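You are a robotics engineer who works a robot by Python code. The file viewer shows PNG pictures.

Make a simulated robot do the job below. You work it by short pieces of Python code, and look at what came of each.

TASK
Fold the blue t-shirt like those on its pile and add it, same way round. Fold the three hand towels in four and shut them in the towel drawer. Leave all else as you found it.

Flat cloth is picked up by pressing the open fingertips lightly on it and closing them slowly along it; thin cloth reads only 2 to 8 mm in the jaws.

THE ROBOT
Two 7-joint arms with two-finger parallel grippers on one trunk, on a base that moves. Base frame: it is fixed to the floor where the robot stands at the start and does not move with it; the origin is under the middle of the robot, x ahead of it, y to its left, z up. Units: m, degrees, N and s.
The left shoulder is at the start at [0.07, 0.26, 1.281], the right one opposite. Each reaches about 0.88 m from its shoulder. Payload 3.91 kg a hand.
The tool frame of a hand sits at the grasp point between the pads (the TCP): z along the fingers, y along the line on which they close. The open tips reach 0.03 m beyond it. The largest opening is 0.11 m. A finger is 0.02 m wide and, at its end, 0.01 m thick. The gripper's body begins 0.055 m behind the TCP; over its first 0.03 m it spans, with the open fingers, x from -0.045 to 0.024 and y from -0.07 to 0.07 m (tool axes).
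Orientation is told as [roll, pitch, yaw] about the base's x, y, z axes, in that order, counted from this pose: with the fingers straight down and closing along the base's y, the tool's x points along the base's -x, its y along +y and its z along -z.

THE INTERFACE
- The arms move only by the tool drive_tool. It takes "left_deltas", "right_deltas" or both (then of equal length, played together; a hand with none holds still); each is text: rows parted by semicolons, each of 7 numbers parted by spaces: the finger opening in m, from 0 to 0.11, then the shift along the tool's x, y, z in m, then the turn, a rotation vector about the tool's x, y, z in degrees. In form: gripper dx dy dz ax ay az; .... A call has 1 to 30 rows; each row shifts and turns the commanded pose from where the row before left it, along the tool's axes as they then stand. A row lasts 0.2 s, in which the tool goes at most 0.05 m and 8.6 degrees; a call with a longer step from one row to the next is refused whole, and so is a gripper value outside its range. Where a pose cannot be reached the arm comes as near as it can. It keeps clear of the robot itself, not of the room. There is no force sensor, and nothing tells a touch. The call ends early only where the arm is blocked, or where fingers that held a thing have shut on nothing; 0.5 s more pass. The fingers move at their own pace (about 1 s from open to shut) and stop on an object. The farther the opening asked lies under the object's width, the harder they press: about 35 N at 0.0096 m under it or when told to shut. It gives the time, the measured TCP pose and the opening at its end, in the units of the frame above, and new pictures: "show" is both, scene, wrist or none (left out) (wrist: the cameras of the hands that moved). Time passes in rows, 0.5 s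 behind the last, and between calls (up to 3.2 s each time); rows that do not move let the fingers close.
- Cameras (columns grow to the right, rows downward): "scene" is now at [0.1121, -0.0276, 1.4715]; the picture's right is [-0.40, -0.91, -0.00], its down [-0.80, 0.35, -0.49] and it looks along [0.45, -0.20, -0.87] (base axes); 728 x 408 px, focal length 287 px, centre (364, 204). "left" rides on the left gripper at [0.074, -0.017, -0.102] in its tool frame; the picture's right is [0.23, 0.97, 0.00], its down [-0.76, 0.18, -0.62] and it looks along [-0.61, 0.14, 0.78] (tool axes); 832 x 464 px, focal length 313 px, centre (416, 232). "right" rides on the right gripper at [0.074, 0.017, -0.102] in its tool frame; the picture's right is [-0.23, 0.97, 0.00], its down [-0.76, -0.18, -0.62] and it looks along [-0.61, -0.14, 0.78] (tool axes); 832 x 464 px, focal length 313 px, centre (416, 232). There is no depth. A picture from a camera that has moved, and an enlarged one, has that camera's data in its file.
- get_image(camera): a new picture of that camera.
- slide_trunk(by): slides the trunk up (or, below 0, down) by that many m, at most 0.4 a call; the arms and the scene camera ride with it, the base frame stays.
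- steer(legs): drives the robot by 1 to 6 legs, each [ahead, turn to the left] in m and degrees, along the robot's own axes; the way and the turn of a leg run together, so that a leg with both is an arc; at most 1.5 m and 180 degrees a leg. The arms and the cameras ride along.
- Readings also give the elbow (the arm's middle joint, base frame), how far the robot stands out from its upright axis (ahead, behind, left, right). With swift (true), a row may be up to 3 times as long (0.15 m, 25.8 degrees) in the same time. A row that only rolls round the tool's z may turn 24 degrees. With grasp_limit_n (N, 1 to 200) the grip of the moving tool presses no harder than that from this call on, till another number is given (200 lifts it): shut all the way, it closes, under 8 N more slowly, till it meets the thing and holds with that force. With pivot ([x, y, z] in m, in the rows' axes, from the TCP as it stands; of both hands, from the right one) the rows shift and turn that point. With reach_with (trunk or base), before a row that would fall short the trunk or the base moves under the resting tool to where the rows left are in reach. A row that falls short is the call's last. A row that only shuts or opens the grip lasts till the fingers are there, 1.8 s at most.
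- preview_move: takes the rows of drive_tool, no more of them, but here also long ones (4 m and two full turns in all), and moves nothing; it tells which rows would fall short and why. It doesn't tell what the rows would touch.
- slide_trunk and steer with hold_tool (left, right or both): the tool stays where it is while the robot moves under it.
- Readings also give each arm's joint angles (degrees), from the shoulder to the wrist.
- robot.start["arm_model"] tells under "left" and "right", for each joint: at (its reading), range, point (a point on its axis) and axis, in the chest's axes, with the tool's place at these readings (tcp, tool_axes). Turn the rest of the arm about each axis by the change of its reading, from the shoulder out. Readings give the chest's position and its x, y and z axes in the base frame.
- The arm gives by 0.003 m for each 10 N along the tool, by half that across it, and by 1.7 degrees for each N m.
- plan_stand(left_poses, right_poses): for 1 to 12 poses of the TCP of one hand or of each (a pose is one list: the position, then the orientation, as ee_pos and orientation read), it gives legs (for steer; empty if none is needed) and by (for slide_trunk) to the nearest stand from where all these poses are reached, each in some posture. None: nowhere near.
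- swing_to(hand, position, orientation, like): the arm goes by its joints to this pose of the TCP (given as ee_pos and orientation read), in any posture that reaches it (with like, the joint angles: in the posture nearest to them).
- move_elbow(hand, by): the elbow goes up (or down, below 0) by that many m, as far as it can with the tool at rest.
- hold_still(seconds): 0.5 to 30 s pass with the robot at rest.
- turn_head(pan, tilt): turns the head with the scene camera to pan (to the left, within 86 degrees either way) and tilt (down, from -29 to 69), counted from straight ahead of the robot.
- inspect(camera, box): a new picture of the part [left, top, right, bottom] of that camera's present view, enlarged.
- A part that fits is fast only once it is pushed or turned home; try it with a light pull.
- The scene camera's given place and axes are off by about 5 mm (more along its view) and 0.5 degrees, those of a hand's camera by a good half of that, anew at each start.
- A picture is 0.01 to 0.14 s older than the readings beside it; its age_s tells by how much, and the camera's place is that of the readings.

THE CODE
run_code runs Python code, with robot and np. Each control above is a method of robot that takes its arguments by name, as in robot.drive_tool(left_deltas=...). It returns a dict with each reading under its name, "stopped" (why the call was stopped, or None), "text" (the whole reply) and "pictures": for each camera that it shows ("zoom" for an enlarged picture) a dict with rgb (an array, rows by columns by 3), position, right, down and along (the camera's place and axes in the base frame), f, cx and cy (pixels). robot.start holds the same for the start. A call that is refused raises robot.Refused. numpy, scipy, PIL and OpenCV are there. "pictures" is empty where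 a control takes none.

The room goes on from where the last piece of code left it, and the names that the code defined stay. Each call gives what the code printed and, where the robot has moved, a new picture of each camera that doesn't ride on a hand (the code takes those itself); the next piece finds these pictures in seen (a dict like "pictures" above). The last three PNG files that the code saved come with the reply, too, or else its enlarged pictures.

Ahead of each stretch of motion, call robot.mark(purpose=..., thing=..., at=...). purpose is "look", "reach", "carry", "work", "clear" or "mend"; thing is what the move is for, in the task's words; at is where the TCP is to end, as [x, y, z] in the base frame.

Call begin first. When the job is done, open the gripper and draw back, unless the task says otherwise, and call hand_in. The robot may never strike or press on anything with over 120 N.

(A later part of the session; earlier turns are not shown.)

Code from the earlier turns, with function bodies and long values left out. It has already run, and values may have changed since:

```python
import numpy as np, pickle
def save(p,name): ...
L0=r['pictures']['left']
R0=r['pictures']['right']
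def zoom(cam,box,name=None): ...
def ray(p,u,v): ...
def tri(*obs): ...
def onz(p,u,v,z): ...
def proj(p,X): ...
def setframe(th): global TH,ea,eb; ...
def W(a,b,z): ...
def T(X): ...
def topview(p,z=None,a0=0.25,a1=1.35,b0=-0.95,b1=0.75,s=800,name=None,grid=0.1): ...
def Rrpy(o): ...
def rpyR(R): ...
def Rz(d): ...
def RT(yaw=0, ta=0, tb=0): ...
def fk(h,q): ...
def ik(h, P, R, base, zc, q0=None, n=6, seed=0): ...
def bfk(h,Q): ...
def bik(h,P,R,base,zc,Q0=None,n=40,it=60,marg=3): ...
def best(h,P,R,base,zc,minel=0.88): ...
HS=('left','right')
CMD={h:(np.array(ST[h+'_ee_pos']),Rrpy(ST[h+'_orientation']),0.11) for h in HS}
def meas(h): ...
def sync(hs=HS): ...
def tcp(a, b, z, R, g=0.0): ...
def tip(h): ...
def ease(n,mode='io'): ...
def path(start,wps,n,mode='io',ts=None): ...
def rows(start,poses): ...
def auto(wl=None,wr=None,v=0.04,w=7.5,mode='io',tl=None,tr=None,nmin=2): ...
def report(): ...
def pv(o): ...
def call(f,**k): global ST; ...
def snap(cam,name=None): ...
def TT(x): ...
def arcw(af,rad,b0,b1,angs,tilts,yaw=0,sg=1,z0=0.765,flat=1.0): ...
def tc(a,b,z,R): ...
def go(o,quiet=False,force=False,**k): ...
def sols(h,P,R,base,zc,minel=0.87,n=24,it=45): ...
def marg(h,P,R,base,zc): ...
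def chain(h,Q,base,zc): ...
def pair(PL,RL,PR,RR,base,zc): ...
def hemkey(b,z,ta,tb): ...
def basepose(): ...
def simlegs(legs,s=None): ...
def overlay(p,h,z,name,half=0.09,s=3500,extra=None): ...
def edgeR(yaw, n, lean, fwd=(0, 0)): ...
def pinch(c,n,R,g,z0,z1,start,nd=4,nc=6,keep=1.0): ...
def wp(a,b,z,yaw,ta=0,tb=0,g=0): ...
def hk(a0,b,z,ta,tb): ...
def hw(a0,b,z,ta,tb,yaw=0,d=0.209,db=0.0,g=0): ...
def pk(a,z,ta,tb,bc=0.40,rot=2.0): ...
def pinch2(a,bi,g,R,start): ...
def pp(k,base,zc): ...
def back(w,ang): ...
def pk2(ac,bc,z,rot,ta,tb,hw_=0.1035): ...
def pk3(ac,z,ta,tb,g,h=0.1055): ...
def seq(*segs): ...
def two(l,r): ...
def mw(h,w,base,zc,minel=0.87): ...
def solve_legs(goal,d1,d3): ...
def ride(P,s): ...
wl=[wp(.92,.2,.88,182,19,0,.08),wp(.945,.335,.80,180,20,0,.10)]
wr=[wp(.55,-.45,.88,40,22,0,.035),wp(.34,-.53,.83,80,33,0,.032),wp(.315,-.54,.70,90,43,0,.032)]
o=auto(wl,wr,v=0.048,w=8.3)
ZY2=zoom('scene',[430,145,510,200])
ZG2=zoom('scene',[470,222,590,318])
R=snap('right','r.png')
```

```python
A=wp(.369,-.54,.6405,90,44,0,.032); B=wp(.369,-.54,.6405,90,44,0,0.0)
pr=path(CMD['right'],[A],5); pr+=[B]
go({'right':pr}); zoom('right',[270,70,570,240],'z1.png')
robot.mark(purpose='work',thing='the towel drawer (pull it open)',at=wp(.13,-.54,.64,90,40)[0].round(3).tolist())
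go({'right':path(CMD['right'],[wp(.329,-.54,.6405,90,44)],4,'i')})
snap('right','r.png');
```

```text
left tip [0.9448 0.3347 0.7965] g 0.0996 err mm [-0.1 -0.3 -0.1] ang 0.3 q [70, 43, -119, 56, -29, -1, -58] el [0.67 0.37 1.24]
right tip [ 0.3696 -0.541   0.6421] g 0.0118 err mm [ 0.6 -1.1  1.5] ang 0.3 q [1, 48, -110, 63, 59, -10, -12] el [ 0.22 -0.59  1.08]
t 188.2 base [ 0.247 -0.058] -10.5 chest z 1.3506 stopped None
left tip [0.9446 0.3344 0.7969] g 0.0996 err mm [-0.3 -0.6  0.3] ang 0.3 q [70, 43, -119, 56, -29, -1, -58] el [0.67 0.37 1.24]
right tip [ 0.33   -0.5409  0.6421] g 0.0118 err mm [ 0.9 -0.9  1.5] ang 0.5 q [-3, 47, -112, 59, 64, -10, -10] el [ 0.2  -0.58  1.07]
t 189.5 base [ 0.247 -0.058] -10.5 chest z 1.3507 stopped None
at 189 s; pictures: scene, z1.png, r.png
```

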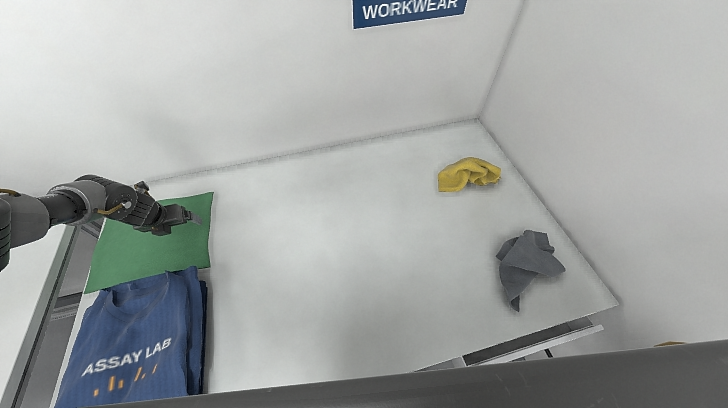

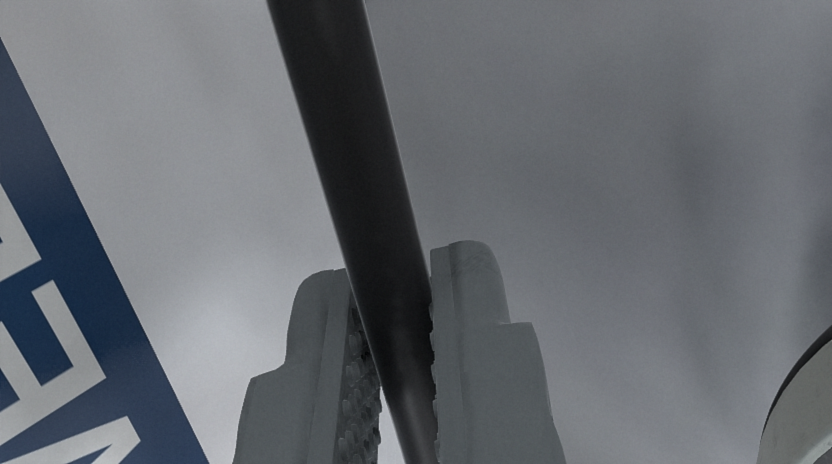

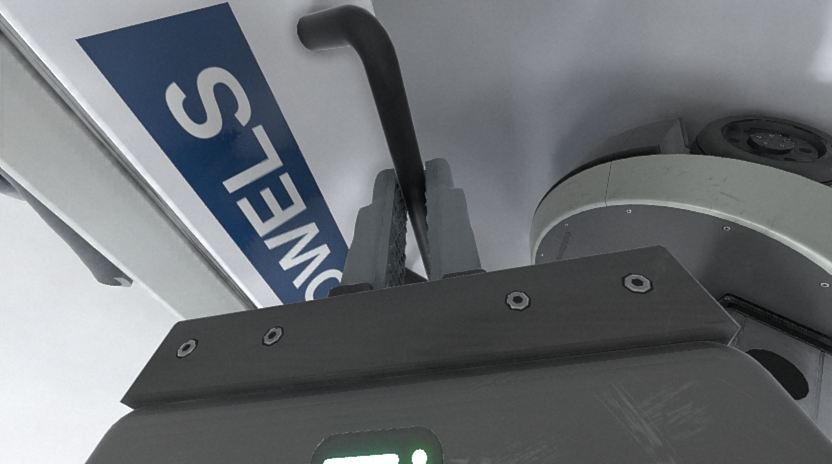

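```python
go({'right':path(CMD['right'],[wp(.149,-.54,.6405,90,42)],8)})
snap('right','r.png');
```

```text
left tip [0.9449 0.3344 0.7967] g 0.0996 err mm [ 0.  -0.6  0.1] ang 0.3 q [70, 43, -119, 56, -29, -1, -58] el [0.67 0.37 1.24]
right tip [ 0.1487 -0.5402  0.6423] g 0.0118 err mm [-0.3 -0.5  1.8] ang 0.5 q [-31, 29, -78, 17, 70, 22, 0] el [ 0.07 -0.45  1.05]
t 191.7 base [ 0.247 -0.058] -10.5 chest z 1.3507 stopped None
at 192 s; pictures: scene, r.png
```

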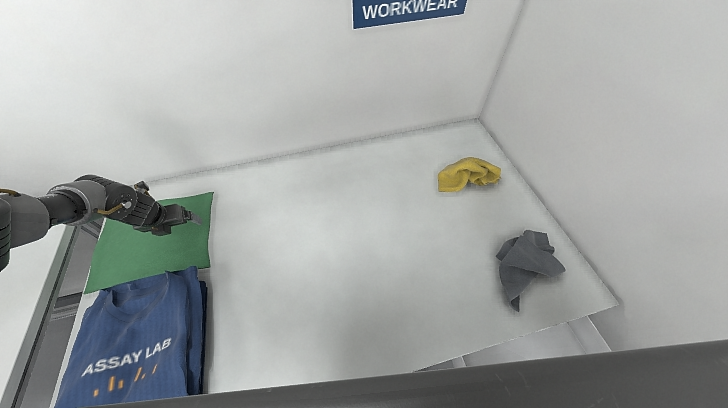

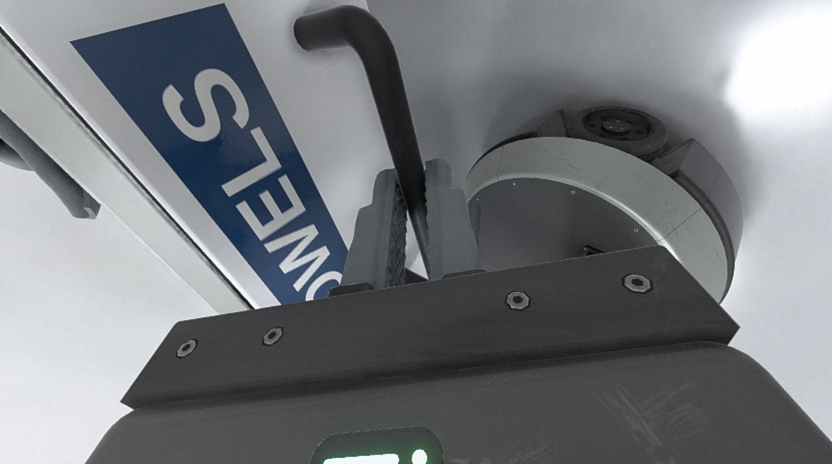

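```python
def hp(pull,tilt):
    t=np.radians(tilt); return wp(.360-pull+.013*np.sin(t),-.54,.650-.013*np.cos(t),90,tilt)
go({'right':path(CMD['right'],[hp(.245,37)],3,'lin')})
e=T(meas('right')[0]-CMD['right'][0])[0]
if e<0.002: go({'right':path(CMD['right'],[hp(.265,33)],3,'lin')})
```

```text
left tip [0.945  0.3346 0.7963] g 0.0996 err mm [ 0.1 -0.4 -0.3] ang 0.4 q [70, 43, -119, 56, -29, -1, -58] el [0.67 0.37 1.24]
right tip [ 0.1236 -0.5402  0.6418] g 0.0118 err mm [ 0.7 -0.2  2.1] ang 0.3 q [-32, 36, -88, 29, 68, 11, -3] el [ 0.07 -0.49  1.07]
t 192.7 base [ 0.247 -0.058] -10.5 chest z 1.3511 stopped None
left tip [0.9449 0.335  0.7963] g 0.0996 err mm [-0.   0.  -0.3] ang 0.3 q [70, 43, -119, 56, -29, -1, -58] el [0.67 0.37 1.24]
right tip [ 0.1034 -0.5402  0.6416] g 0.0118 err mm [ 1.1 -0.2  2.3] ang 0.7 q [-32, 38, -90, 34, 66, 7, -5] el [ 0.07 -0.51  1.08]
t 193.7 base [ 0.247 -0.058] -10.5 chest z 1.3511 stopped None
at 194 s; pictures: scene
```

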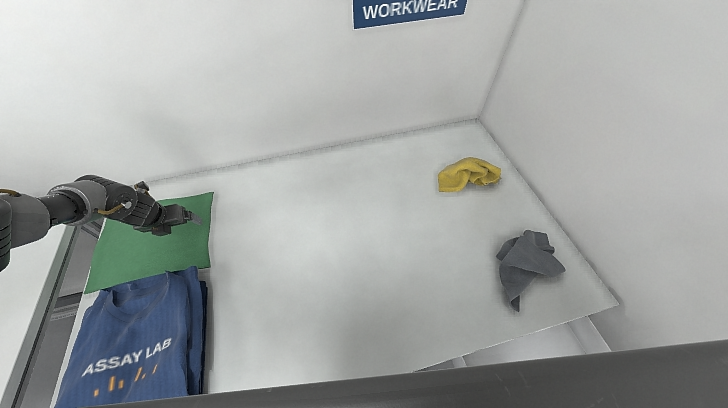

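```python
w=hp(.265,33); pr=[(w[0],w[1],0.03)]
pr+=auto(None,[wp(.078,-.54,.685,90,30,0,.03),wp(.08,-.54,.79,90,15,0,.034),wp(.26,-.52,.88,90,0,0,.036)],v=0.04)['right']
robot.mark(purpose='clear',thing='the towel drawer (left open for the towels)',at=pr[-1][0].round(3).tolist())
go({'right':pr}); RD1=snap('right','r.png')
```

```text
left tip [0.9446 0.3345 0.7969] g 0.0996 err mm [-0.3 -0.5  0.3] ang 0.3 q [70, 43, -119, 56, -29, -1, -58] el [0.67 0.37 1.24]
right tip [ 0.2601 -0.5207  0.8817] g 0.0369 err mm [ 0.1 -0.7  1.7] ang 0.1 q [-8, 94, -74, 137, -11, -43, -1] el [ 0.21 -0.7   1.35]
t 197.4 base [ 0.247 -0.058] -10.5 chest z 1.3512 stopped None
at 197 s; pictures: scene, r.png
```

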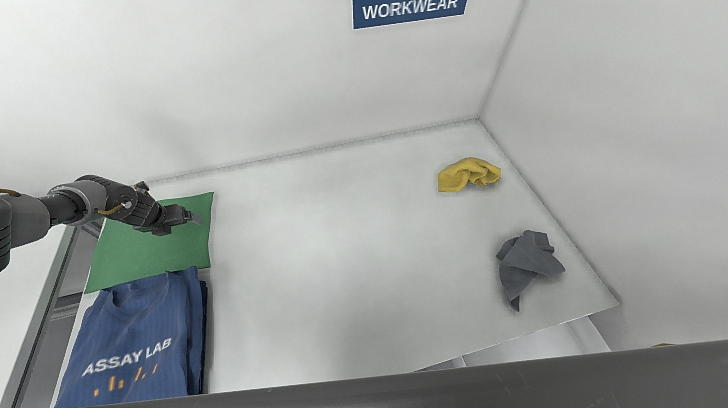

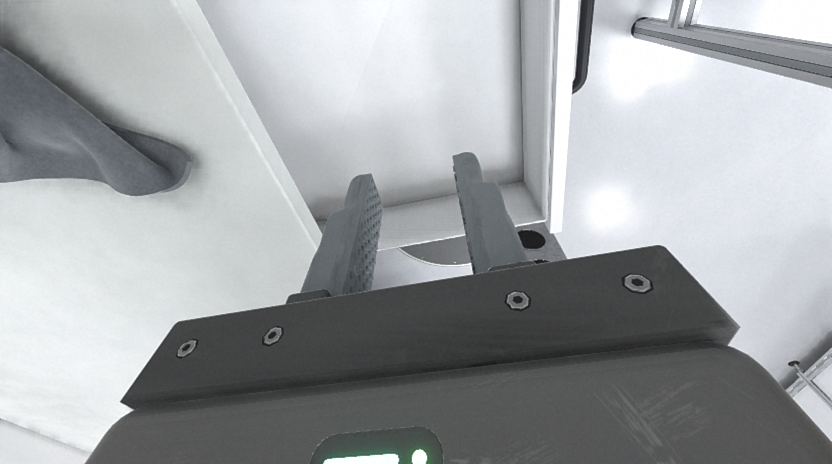

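```python
ZD=zoom('scene',[440,300,630,375],'z1.png'); ZD2=zoom('right',[440,130,620,260],'z2.png')
for z in (0.62,0.63,0.64): print(z,'floor corner',T(onz(RD1,523,181,z)).round(3),'floor edge',T(onz(RD1,390,206,z)).round(3))
for z in (0.70,0.71,0.72): print(z,'wall top corner',T(onz(RD1,545,219,z)).round(3),T(onz(RD1,390,246,z)).round(3))
print('front top',T(onz(RD1,563,232,.73)).round(3),'bench foot',T(onz(RD1,638,28,0)).round(2))
```

```text
0.62 floor corner [ 0.144 -0.346  0.62 ] floor edge [ 0.34  -0.348  0.62 ]
0.63 floor corner [ 0.147 -0.353  0.63 ] floor edge [ 0.338 -0.355  0.63 ]
0.64 floor corner [ 0.149 -0.359  0.64 ] floor edge [ 0.335 -0.361  0.64 ]
0.7 wall top corner [ 0.139 -0.336  0.7  ] [ 0.338 -0.337  0.7  ]
0.71 wall top corner [ 0.142 -0.345  0.71 ] [ 0.335 -0.346  0.71 ]
0.72 wall top corner [ 0.145 -0.353  0.72 ] [ 0.332 -0.354  0.72 ]
front top [ 0.128 -0.337  0.73 ] bench foot [-0.32 -0.37  0.  ]
at 197 s; pictures: z1.png, z2.png
```

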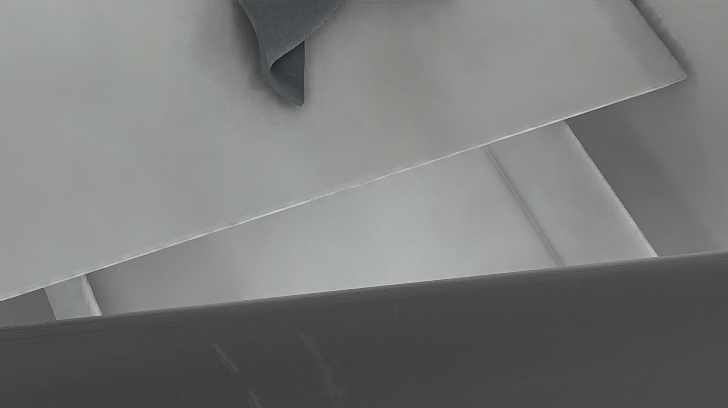

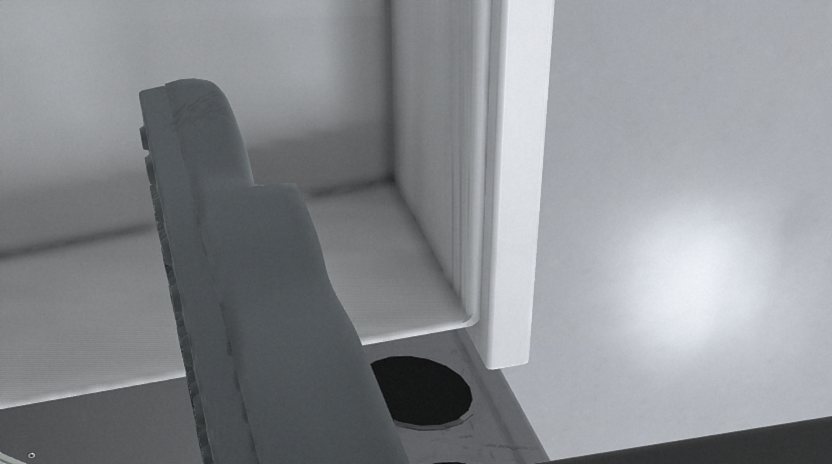

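```python
wr=[wp(.45,-.44,.90,90,5,0,.04),wp(.72,-.33,.875,90,5,0,.04)]
wl=[wp(.945,.335,.793,180,20,0,.10)]
o=auto(None,wr,v=0.045)
robot.mark(purpose='reach',thing='the green hand towel',at=wp(.945,.335,.765,180,20)[0].round(3).tolist())
go(o)
call(robot.slide_trunk,by=-0.027)
go({'left':path(CMD['left'],[wp(.945,.335,.7635,180,20,0,.10)],2)})
L=snap('left','l.png')
```

```text
left tip [0.9451 0.3347 0.7965] g 0.0996 err mm [ 0.2 -0.3 -0.1] ang 0.3 q [70, 43, -119, 56, -29, -1, -58] el [0.67 0.37 1.24]
right tip [ 0.7203 -0.3304  0.8753] g 0.0399 err mm [ 0.5 -0.4  0.3] ang 0.3 q [74, 25, -102, 92, -69, -18, 55] el [ 0.58 -0.52  1.25]
t 201.0 base [ 0.247 -0.058] -10.5 chest z 1.3511 stopped None
left tip [0.944  0.3349 0.7701] g 0.0996 err mm [0. 0. 0.] ang 0.0 q [70, 43, -120, 56, -28, -1, -57] el [0.67 0.37 1.21]
right tip [ 0.7196 -0.3302  0.8496] g 0.0399 err mm [0. 0. 0.] ang 0.0 q [75, 25, -103, 92, -68, -18, 55] el [ 0.58 -0.52  1.23]
t 202.1 base [ 0.247 -0.058] -10.5 chest z 1.3247 stopped None
left tip [0.946  0.3344 0.763 ] g 0.0996 err mm [ 0.8 -0.6  2.9] ang 0.6 q [69, 42, -120, 54, -27, 0, -58] el [0.67 0.37 1.2 ]
right tip [ 0.7192 -0.3305  0.8495] g 0.0399 err mm [-0.4 -0.3 -0.1] ang 0.0 q [75, 25, -103, 92, -68, -18, 55] el [ 0.58 -0.52  1.23]
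t 203.0 base [ 0.247 -0.058] -10.5 chest z 1.3248 stopped None
at 203 s; pictures: scene, l.png
```

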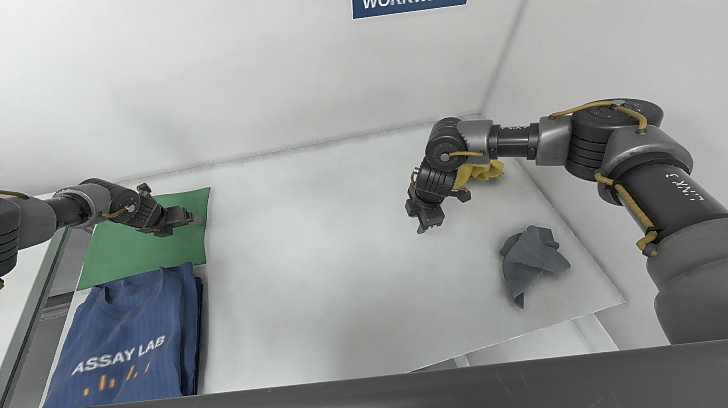

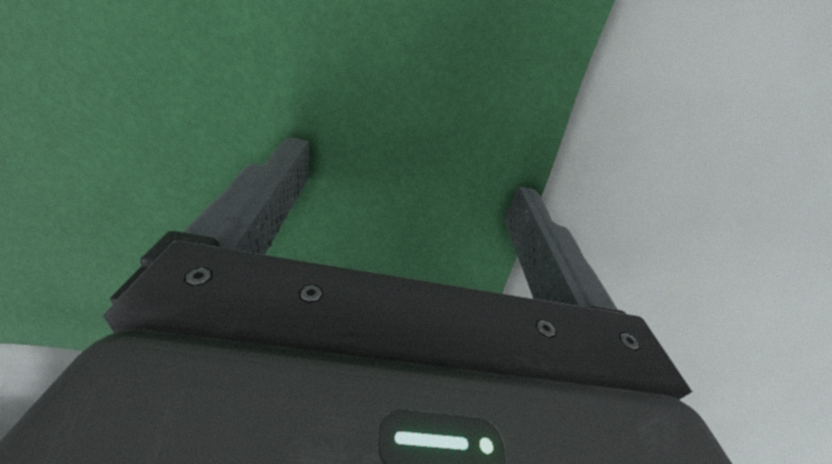

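```python
def lowp(a,b,zl,yaw,ta,tb=0,g=0):
    R=RT(yaw,ta,tb); return (tc(a,b,zl+0.01*abs(R[2,0]),R),R,g)
pl=path(CMD['left'],[lowp(.945,-.11,.7607,180,27,0,.10)],18); pv({'left':pl})
robot.mark(purpose='carry',thing='the green hand towel (slide it to the free middle)',at=pl[-1][0].round(3).tolist())
go({'left':pl[:5]})
```

```text
every row is in reach
left tip [0.9464 0.2378 0.763 ] g 0.0996 err mm [ 1.3 -0.1  2.8] ang 0.2 q [69, 36, -117, 61, -31, -11, -51] el [0.69 0.33 1.2 ]
right tip [ 0.7195 -0.331   0.8492] g 0.0399 err mm [-0.1 -0.8 -0.4] ang 0.0 q [75, 25, -103, 92, -68, -18, 55] el [ 0.58 -0.52  1.23]
t 204.4 base [ 0.247 -0.058] -10.5 chest z 1.3247 stopped None
at 204 s; pictures: scene
```

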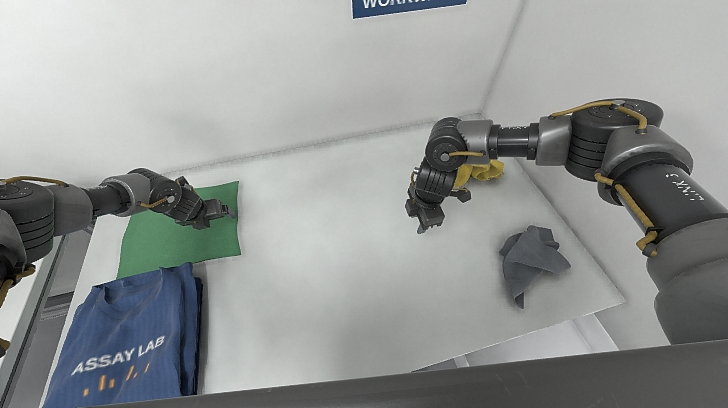

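```python
go({'left':pl[5:]})
robot.mark(purpose='reach',thing='the green hand towel (near corners)',at=wp(.81,.12,.762,270)[0].round(3).tolist())
o=auto([wp(.93,-.09,.80,190,24,0,.085),wp(.812,.122,.80,270,0,0,.04)],[wp(.812,-.165,.80,90,0,0,.04)],w=8.3)
go(o)
L=snap('left');R=snap('right')
Z=zoom('scene',[200,130,440,310]); topview(Z,z=0.764,a0=0.7,a1=1.15,b0=-0.3,b1=0.25,s=1600,name='t0.png',grid=0.05)
overlay(L,'left',.763,'t1.png',half=.07);overlay(R,'right',.763,'t2.png',half=.07)
```

```text
left tip [ 0.9452 -0.1094  0.7629] g 0.0996 err mm [0.1 0.7 2.1] ang 0.4 q [63, -11, -111, 21, -41, -17, -44] el [0.66 0.03 1.15]
right tip [ 0.7192 -0.3299  0.8497] g 0.0399 err mm [-0.4  0.3  0.1] ang 0.0 q [75, 25, -103, 92, -68, -18, 55] el [ 0.58 -0.52  1.23]
t 207.5 base [ 0.247 -0.058] -10.5 chest z 1.3248 stopped None
left tip [0.8126 0.1215 0.7989] g 0.0395 err mm [ 0.3 -0.6 -1.1] ang 0.6 q [61, 33, -84, 77, -73, -22, 50] el [0.68 0.31 1.16]
right tip [ 0.8119 -0.1655  0.7993] g 0.0399 err mm [-0.2 -0.6 -0.7] ang 0.2 q [70, -15, -109, 29, -66, 2, 37] el [ 0.62 -0.26  1.19]
t 211.4 base [ 0.247 -0.058] -10.5 chest z 1.3242 stopped None
at 211 s; pictures: scene, t0.png, t1.png, t2.png
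```

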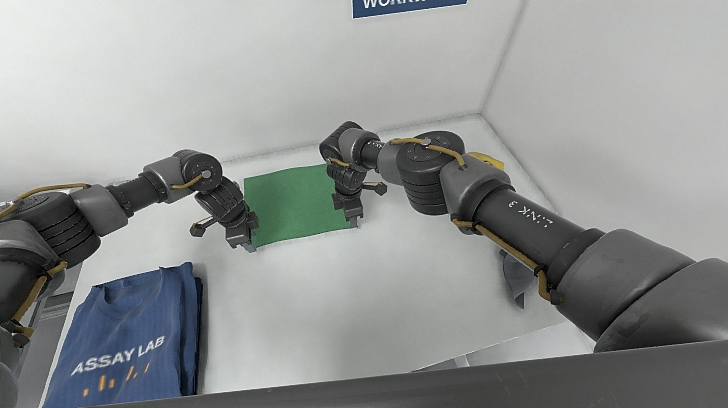

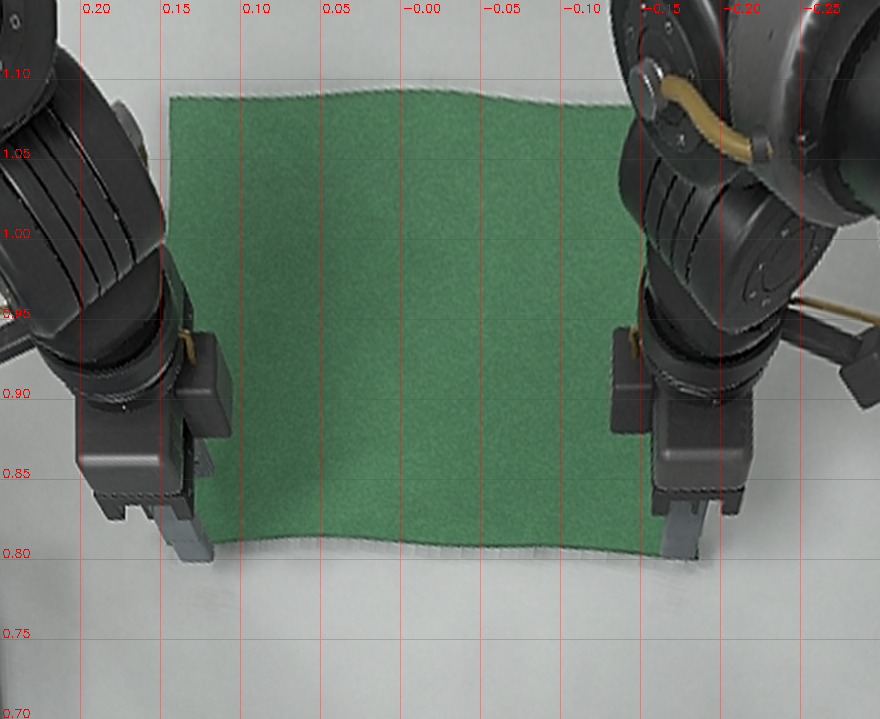

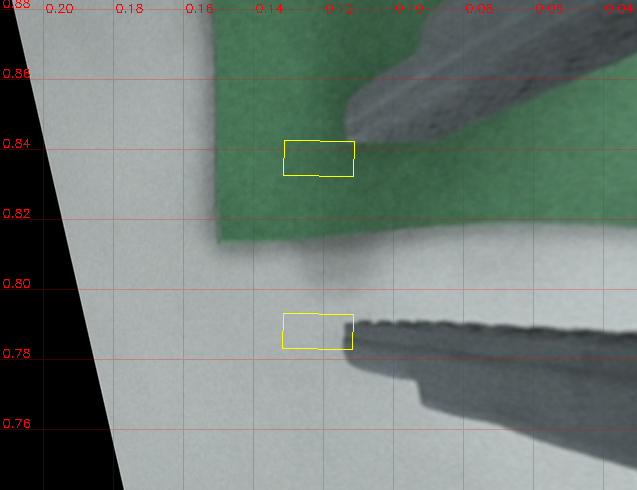

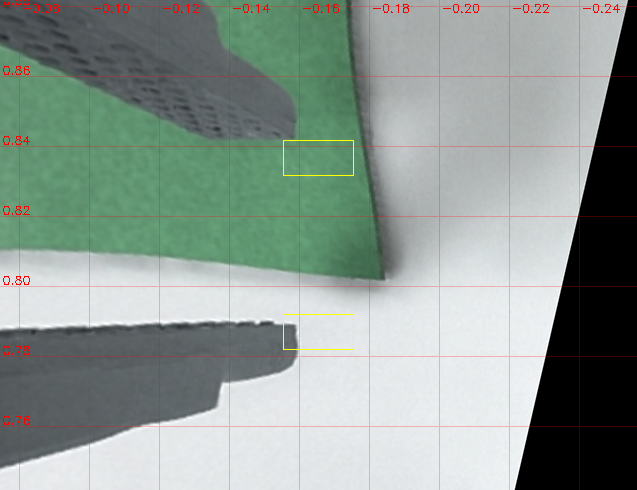

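```python
n=np.array([-1.0,0]); RL=RT(270,5);RR=RT(90,5)
pl,ql=pinch(np.array([.825,.128]),n,RL,.036,.7592,.760,CMD['left']); pr,qr=pinch(np.array([.814,-.16]),n,RR,.036,.7592,.760,CMD['right'])
go({'left':pl,'right':pr})
robot.mark(purpose='work',thing='the green hand towel (pinch the near corners)',at=ql[-1][0].round(3).tolist())
go({'left':ql,'right':qr})
zoom('left',[270,70,570,240],'z1.png');zoom('right',[270,70,570,240],'z2.png');
```

```text
left tip [0.8238 0.1288 0.7624] g 0.0369 err mm [-1.2  0.7  3.2] ang 0.4 q [57, 32, -86, 72, -64, -25, 44] el [0.67 0.31 1.14]
right tip [ 0.8138 -0.1602  0.7625] g 0.0369 err mm [-0.2 -0.2  3.3] ang 0.1 q [65, -15, -111, 28, -59, -2, 37] el [ 0.61 -0.26  1.16]
t 212.7 base [ 0.247 -0.058] -10.5 chest z 1.3245 stopped None
STOPPED t: 215.0
left_ee_pos: [0.6658, 0.5192, 0.7928]
left_orientation: [5.5, 0.1, -61.0]
left_grip_width: 0.0118
left_joint angles: [58.0, 31.4, -85.6, 70.0, -63.7, -24.4, 41.8]
left_elbow: [0.444, 0.594, 1.147]
right_ee_pos: [0.7973, 0.2653, 0.7929]
right_orientation: [-5.3, 0.0, 119.6]
right_grip_width: 0.0103
right_joint angles: [66.5, -19.8, -128.1, 21.9, -53.3, 13.0, 44.6]
right_elbow: [0.641, 0.09, 1.168]
left joints allow a turn about the tool's z of: [240.0, -340.0]
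right joints allow a turn about the tool's z of: [20.0, -230.0]
trunk travel left (down, up): [-0.834, 0.106]
robot x, y, heading: [0.2441, 0.0702, 18.8]
stands out: [0.64, 0.28, 0.5, 0.33]
chest position: [0.2442, 0.0691, 1.3241]
chest axes: [[0.9455, 0.3255, 0.0005], [-0.3255, 0.9455, 0.0], [-0.0005, -0.0002, 1.0]]
head pan, tilt: [-4.9, 55.1]
stopped in row 5 (right hand): the held thing left the tool; the commanded pose is now the measured one
left tip [0.8376 0.127  0.7629] g 0.0118 err mm [-5.7 -1.1  2.9] ang 0.6 q [58, 31, -86, 70, -64, -24, 42] el [0.68 0.3  1.15]
right tip [ 0.8279 -0.1588  0.763 ] g 0.0103 err mm [-4.3  1.2  3. ] ang 0.4 q [66, -20, -128, 22, -53, 13, 45] el [ 0.6  -0.24  1.17]
t 215.0 base [ 0.247 -0.058] -10.5 chest z 1.3241 stopped stopped in row 5 (right hand): the held thing left the tool; the commanded pose is now the measured one
at 215 s; pictures: scene, z1.png, z2.png
```

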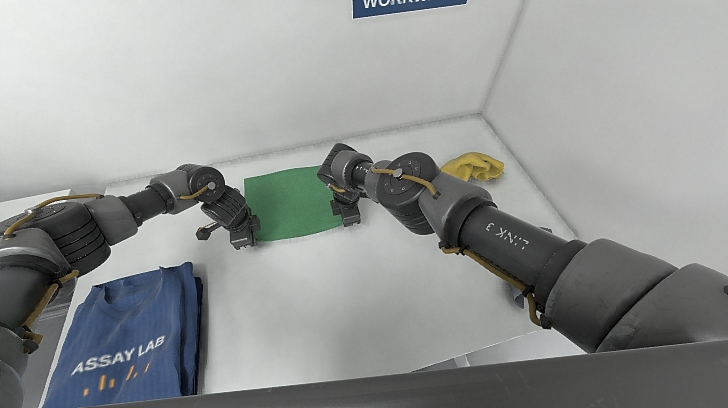

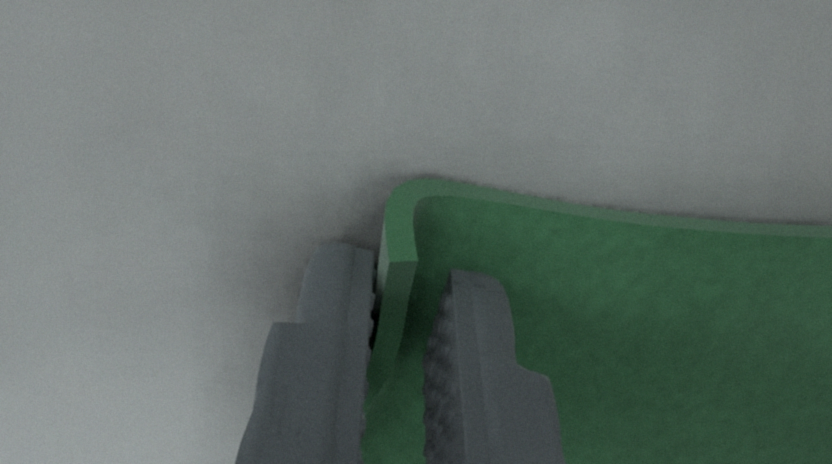

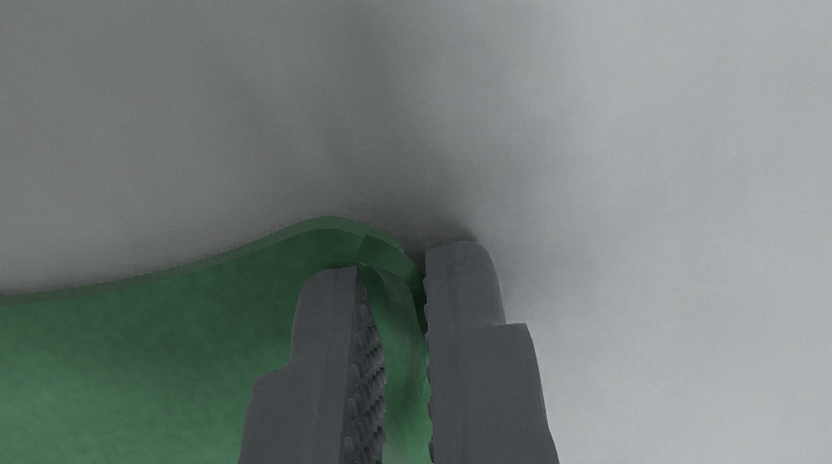

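```python
o={h:[(CMD[h][0]+W(.002,0,-.001),CMD[h][1],0.0)]*2 for h in HS}
go(o)
zoom('left',[270,70,570,240],'z1.png');zoom('right',[270,70,570,240],'z2.png');
```

```text
left tip [0.8391 0.1268 0.7633] g 0.003 err mm [-0.6 -0.1  1.4] ang 0.1 q [58, 31, -86, 70, -63, -24, 41] el [0.68 0.3  1.15]
right tip [ 0.8289 -0.1589  0.7631] g 0.0038 err mm [-1.1 -0.   1.1] ang 0.2 q [66, -20, -129, 20, -53, 14, 45] el [ 0.6  -0.23  1.17]
t 215.4 base [ 0.247 -0.058] -10.5 chest z 1.3242 stopped None
at 216 s; pictures: scene, z1.png, z2.png
```

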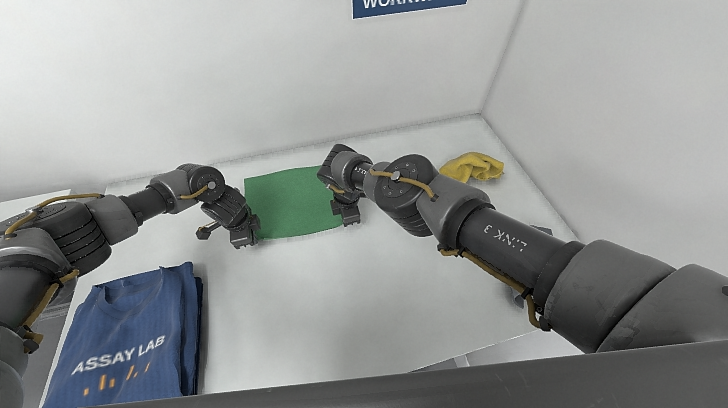

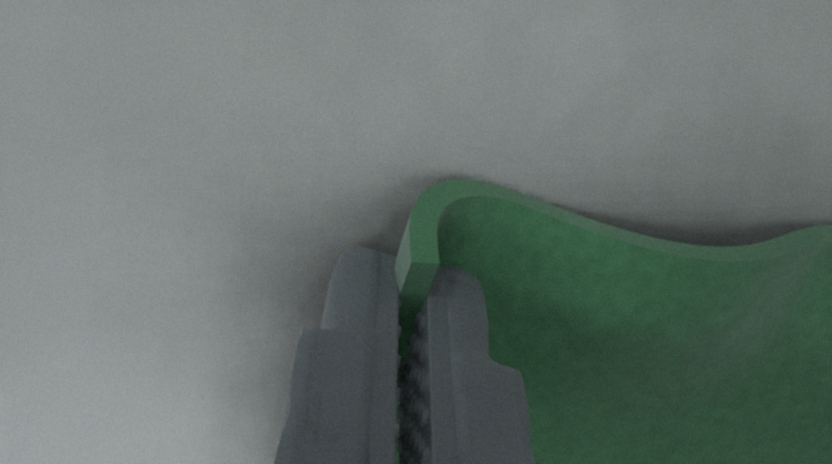

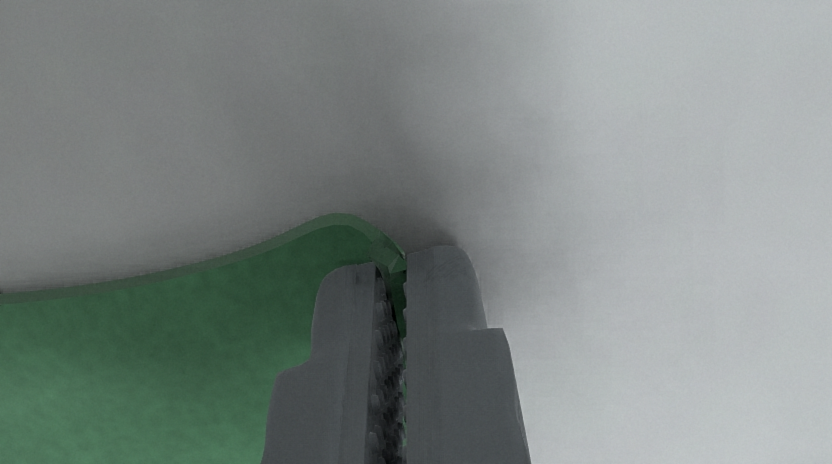

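```python
o=auto([wp(.815,.126,.78,270,6),wp(.603,.105,.79,270,10)],[wp(.805,-.16,.78,90,6),wp(.593,-.181,.79,90,10)],v=0.03)
robot.mark(purpose='work',thing='the green hand towel (draw it near, then fold in half)',at=o['left'][-1][0].round(3).tolist())
go(o)
Z=zoom('scene',[200,180,480,400],'z1.png'); topview(Z,z=0.764,a0=0.5,a1=0.95,b0=-0.3,b1=0.25,s=1600,name='t0.png',grid=0.05);
```

```text
left tip [0.6029 0.1056 0.7886] g 0.0027 err mm [-0.1  0.6 -1.3] ang 0.1 q [59, 32, -111, 122, -72, -52, 98] el [0.67 0.31 1.14]
right tip [ 0.5924 -0.1813  0.7899] g 0.0034 err mm [-0.4 -0.2 -0. ] ang 0.5 q [67, 5, -116, 105, -68, -39, 90] el [ 0.61 -0.4   1.16]
t 218.2 base [ 0.247 -0.058] -10.5 chest z 1.3247 stopped None
at 219 s; pictures: scene, z1.png, t0.png
```

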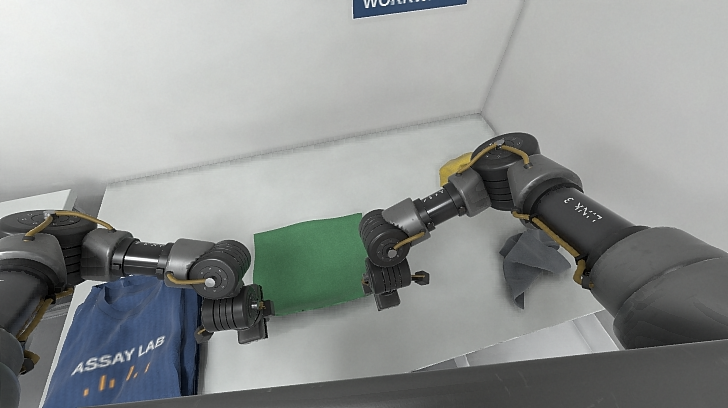

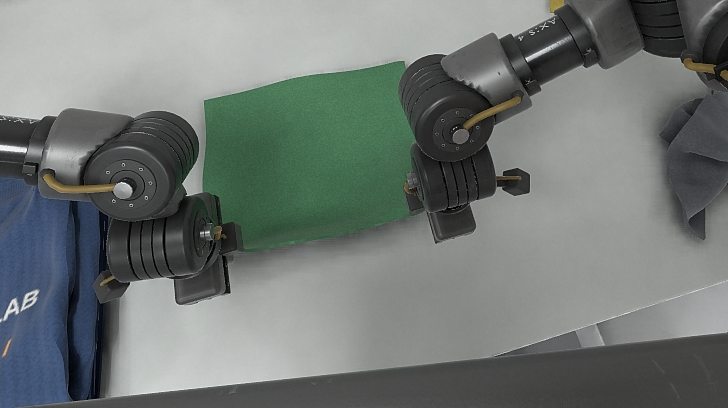

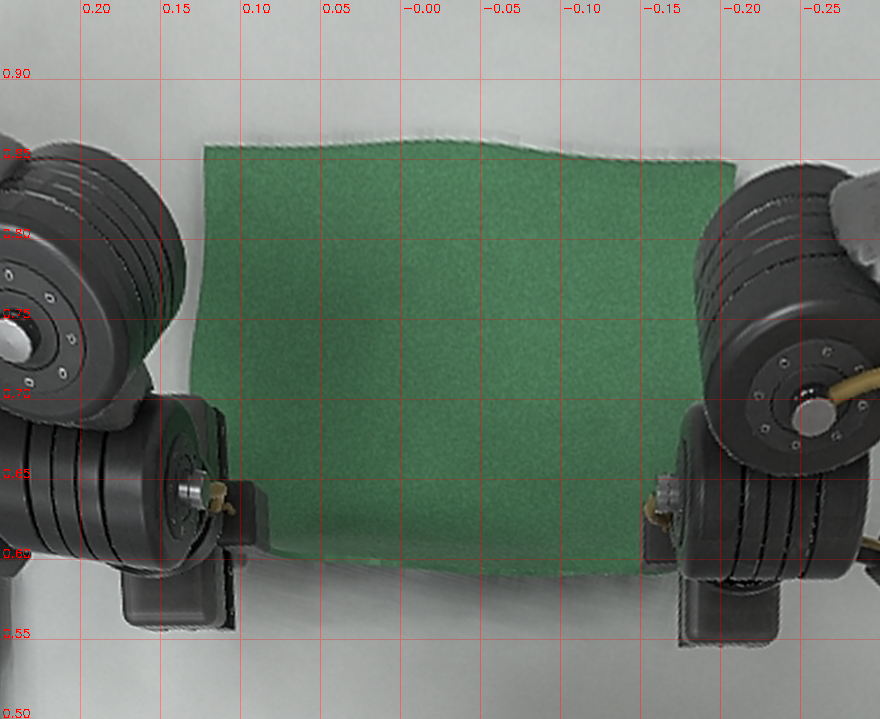

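```python
def fold_arc(h,p0,p1,yaw0,yaw1,t0,t1,H,zend=0.773):
    # p0,p1: fingertip (a,b) at start and end; t0,t1: (ta,tb) leans
    p0=np.array(p0);p1=np.array(p1); out=[]
    for an in (45,75,105,135,160,180):
        u=(1-np.cos(np.radians(an)))/2; p=p0+(p1-p0)*u; t=np.array(t0)+(np.array(t1)-np.array(t0))*u
        out.append(wp(*p,zend+H*np.sin(np.radians(an)),yaw0+(yaw1-yaw0)*u,*t))
    return out
wl=fold_arc('left',(.603,.105),(.831,.103),270,270,(10,0),(0,-4),.092); wr=fold_arc('right',(.593,-.181),(.819,-.182),90,90,(10,0),(2,4),.092)
ts=[0,.2,.38,.56,.74,.89,1]
o=auto(wl,wr,v=0.033,tl=ts,tr=ts); go(o)
zoom('left',[220,40,620,265],'z1.png');zoom('right',[220,40,620,265],'z2.png');
Z=zoom('scene',[200,180,480,400]); topview(Z,z=0.766,a0=0.6,a1=0.95,b0=-0.3,b1=0.25,s=1600,name='t0.png',grid=0.05);
```

```text
left tip [0.8314 0.1037 0.7713] g 0.0027 err mm [ 0.3  0.7 -1. ] ang 0.2 q [70, 28, -109, 71, -54, -5, 53] el [0.71 0.28 1.2 ]
right tip [ 0.8192 -0.1823  0.7715] g 0.0034 err mm [ 0.2 -0.3 -0.8] ang 0.1 q [69, -11, -117, 33, -56, 8, 41] el [ 0.62 -0.29  1.18]
t 221.7 base [ 0.247 -0.058] -10.5 chest z 1.3242 stopped None
at 222 s; pictures: scene, z1.png, z2.png, t0.png
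```

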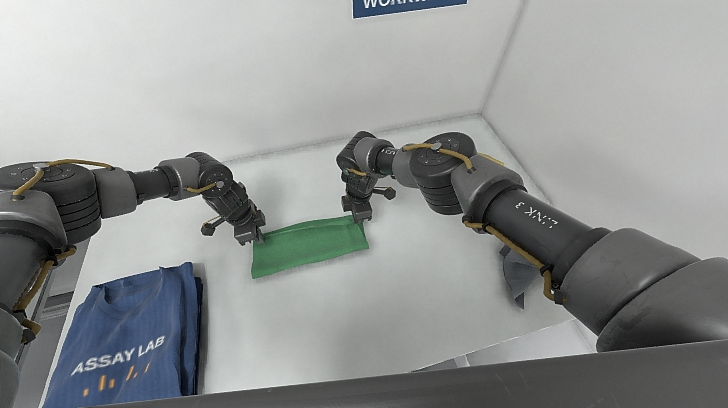

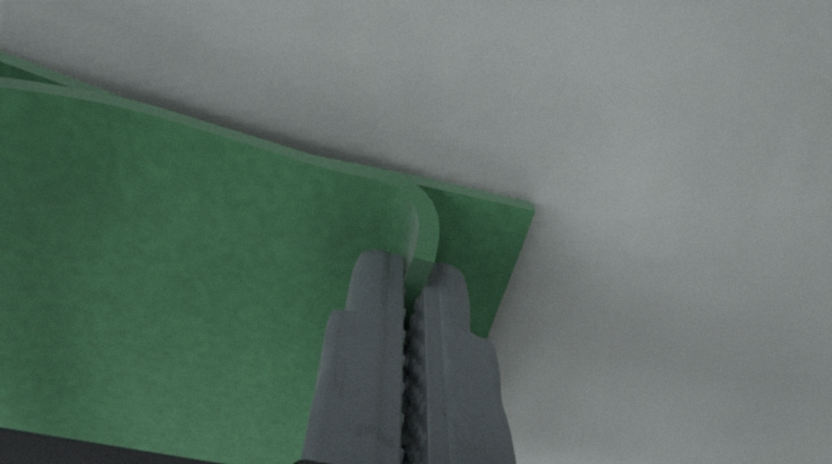

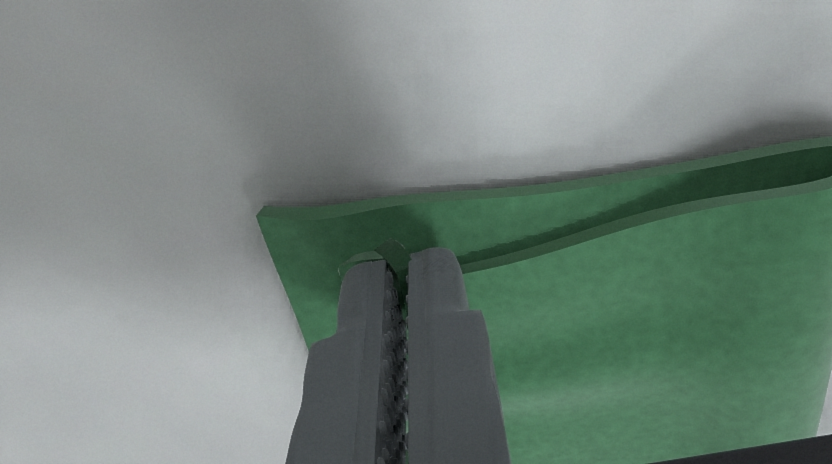

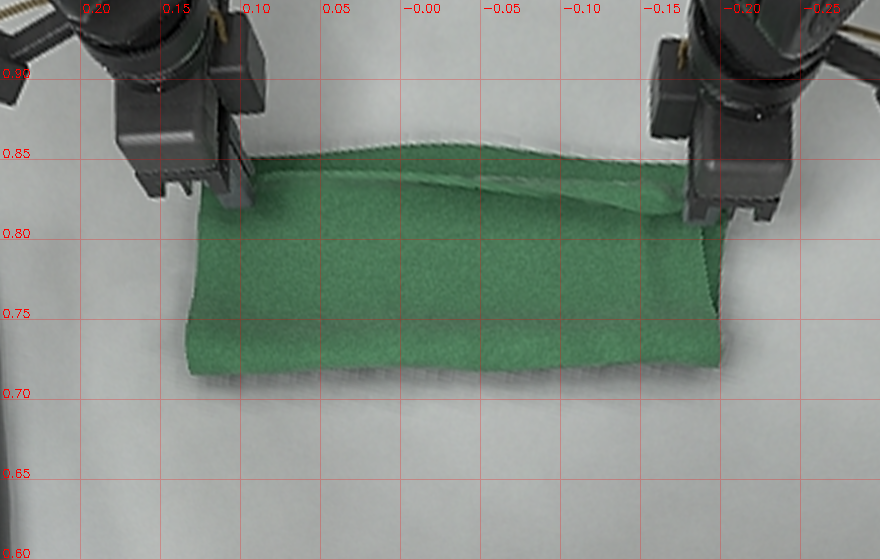

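```python
def release(h,a,b,z,yaw,t0,t1,d,stroke=0.04,g=0.024):
    d=np.array(d,float); p=np.array([a,b])
    P=path(CMD[h],[wp(*(p+d*g/2),z,yaw,*t0,g=g)],2,'lin')
    P+=path(P[-1],[wp(*(p+d*(g/2+stroke)),z,yaw,*t1,g=g),wp(*(p+d*(g/2+stroke)),z+0.035,yaw,*t1,g=g+.01)],6,ts=[0,.55,1])
    return P
pl=release('left',.831,.103,.7715,270,(2,-4),(8,-4),(1,0),.036); pr=release('right',.819,-.182,.7715,90,(4,4),(11,4),(1,0),.036)
robot.mark(purpose='clear',thing='the green hand towel (first fold laid down)',at=pl[-1][0].round(3).tolist())
go({'left':pl,'right':pr})
robot.mark(purpose='reach',thing='the green hand towel (left end)',at=wp(.79,.12,.765,180,12)[0].round(3).tolist())
o=auto([wp(.795,.122,.805,180,12,-7,.042)],[wp(.78,-.36,.85,0,12,5,.05)],w=8.3); go(o)
L=snap('left','l.png'); overlay(L,'left',.766,'t1.png',half=.08)
Z=zoom('scene',[200,180,480,400]); topview(Z,z=0.766,a0=0.65,a1=0.95,b0=-0.3,b1=0.25,s=1600,name='t0.png',grid=0.05);
```

```text
left tip [0.8789 0.1036 0.8044] g 0.035 err mm [-0.1  0.7 -1.4] ang 0.2 q [74, 29, -109, 72, -52, -9, 53] el [0.71 0.28 1.22]
right tip [ 0.8666 -0.1826  0.8048] g 0.0346 err mm [-0.3 -0.5 -1.1] ang 0.3 q [72, -8, -113, 38, -53, 0, 41] el [ 0.63 -0.31  1.2 ]
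t 224.2 base [ 0.247 -0.058] -10.5 chest z 1.3238 stopped None
left tip [0.7951 0.1228 0.8013] g 0.0407 err mm [ 0.2  0.9 -1.6] ang 0.2 q [79, 38, -125, 98, -37, -22, -26] el [0.7  0.34 1.25]
right tip [ 0.7797 -0.3607  0.8473] g 0.0505 err mm [-0.2 -0.5 -0.6] ang 0.3 q [65, 30, -83, 82, -67, -24, 124] el [ 0.55 -0.54  1.18]
t 227.9 base [ 0.247 -0.058] -10.5 chest z 1.3246 stopped None
at 228 s; pictures: scene, l.png, t1.png, t0.png
```

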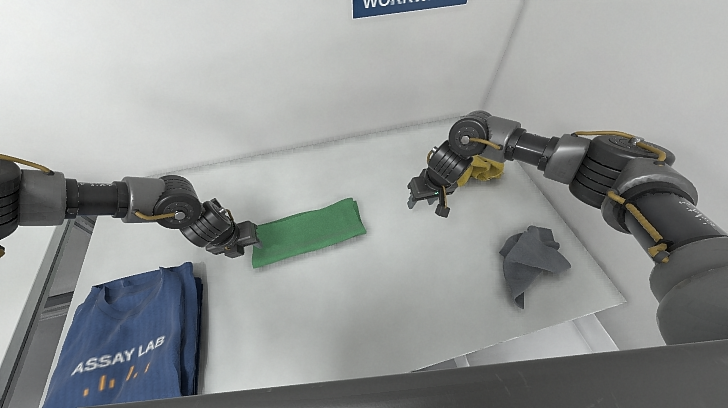

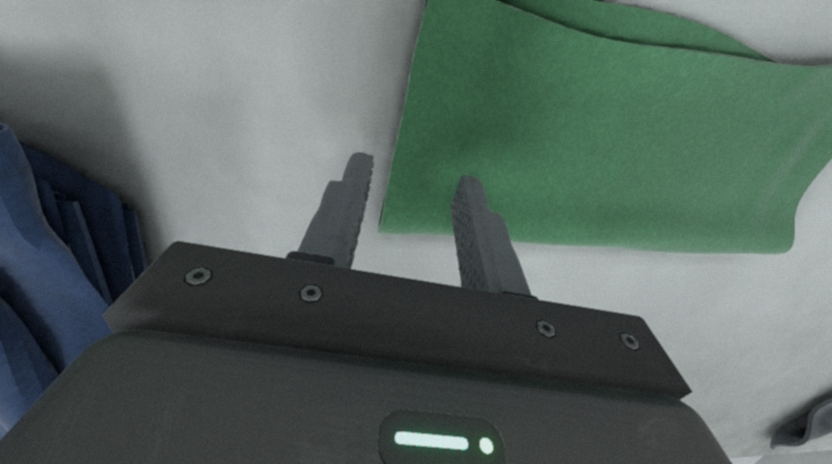

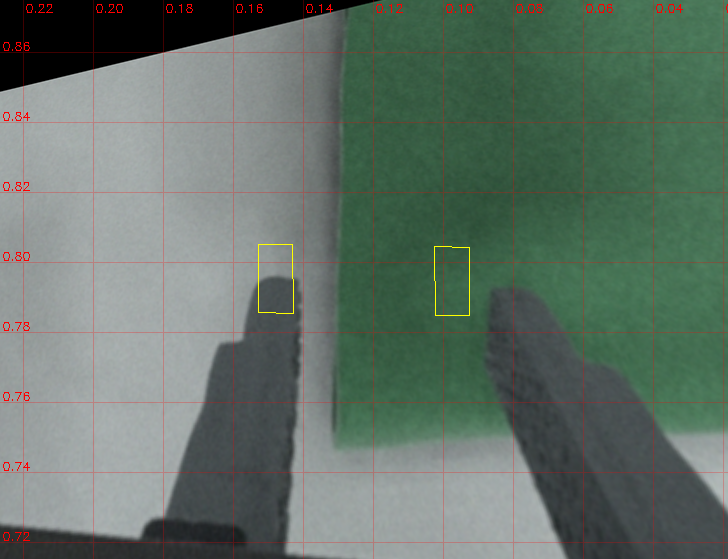

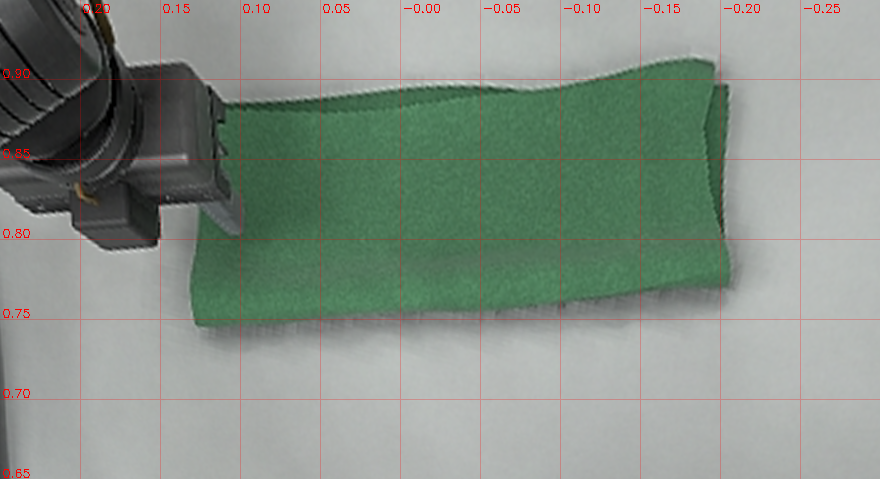

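```python
n=np.array([-0.02,1.0]); RL=RT(181,14,-9)
pl,ql=pinch(np.array([.823,.119]),n,RL,.042,.764,.7645,CMD['left'])
go({'left':pl})
robot.mark(purpose='work',thing='the green hand towel (second fold)',at=wp(.84,-.175,.785,184,22,10)[0].round(3).tolist())
go({'left':ql})
zoom('left',[220,40,620,265],'z1.png');
```

```text
left tip [0.8207 0.1198 0.7644] g 0.0407 err mm [-2.2  0.7  2.8] ang 0.3 q [73, 36, -124, 87, -31, -19, -31] el [0.7  0.33 1.22]
right tip [ 0.778  -0.3608  0.8484] g 0.0505 err mm [-2.  -0.7  0.5] ang 0.3 q [65, 30, -83, 82, -67, -24, 124] el [ 0.55 -0.54  1.18]
t 229.1 base [ 0.247 -0.058] -10.5 chest z 1.3249 stopped None
left tip [0.8249 0.099  0.7638] g 0.0087 err mm [1.4 1.  1.7] ang 0.2 q [73, 33, -123, 86, -32, -20, -30] el [0.7  0.31 1.21]
right tip [ 0.7791 -0.3608  0.8477] g 0.0505 err mm [-0.8 -0.6 -0.2] ang 0.3 q [65, 30, -83, 82, -67, -24, 124] el [ 0.55 -0.54  1.18]
t 230.7 base [ 0.247 -0.058] -10.5 chest z 1.3246 stopped None
at 231 s; pictures: scene, z1.png
```

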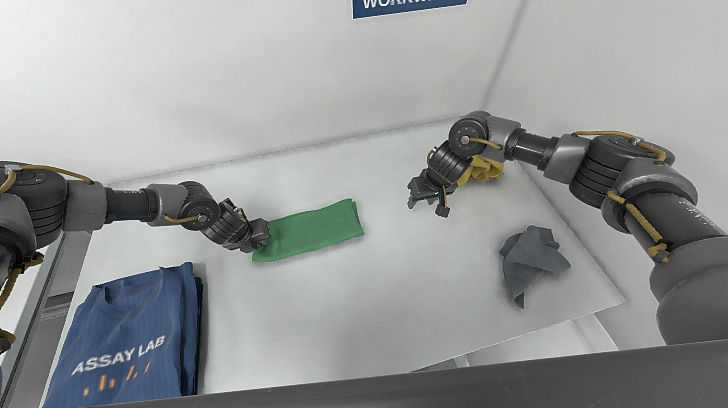

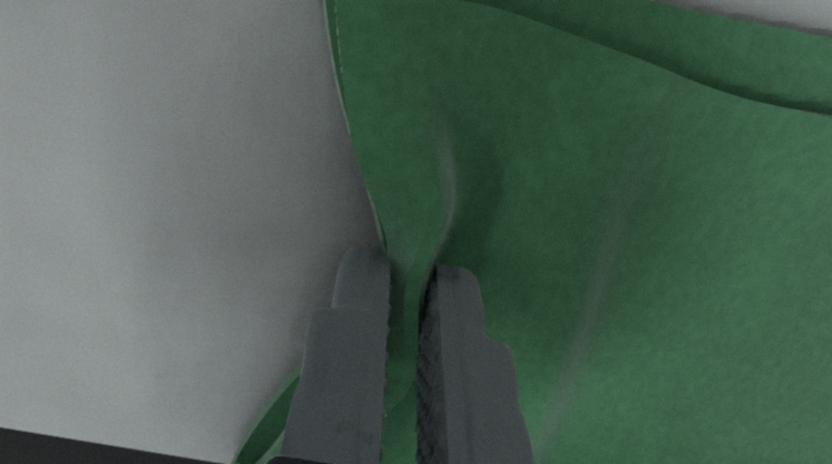

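```python
for tb in (18,10,4):
    wl=fold_arc('left',(.823,.098),(.843,-.168),181,185,(14,-9),(20,tb),.112,zend=.783)
    o=auto(wl,None,v=0.033,tl=ts); t=robot.preview_move(left_deltas=rows(CMD['left'],o['left'])[0])['text']; print(tb,t)
    if 'every row' in t: break
k=len(o['left'])//3; go({'left':o['left'][:k]})
zoom('scene',[200,180,400,300],'z1.png'); snap('left','l.png');
```

```text
18 left hand would fall short: row 14 (row 14: the arm would meet the robot's body; short by 0.017 m and 1.0 degrees; the last pose is in reach with the trunk moved by -0.1 m; with reach_with the robot looks for a place from which the rows are in reach)
10 every row is in reach
left tip [0.8272 0.0496 0.8676] g 0.0087 err mm [ 0.4  0.7 -0.8] ang 0.3 q [85, 29, -119, 99, -50, -23, -12] el [0.73 0.28 1.28]
right tip [ 0.7797 -0.3609  0.8473] g 0.0505 err mm [-0.2 -0.7 -0.6] ang 0.3 q [65, 30, -83, 82, -67, -24, 124] el [ 0.55 -0.54  1.18]
t 232.1 base [ 0.247 -0.058] -10.5 chest z 1.3237 stopped None
at 233 s; pictures: scene, z1.png, l.png
```

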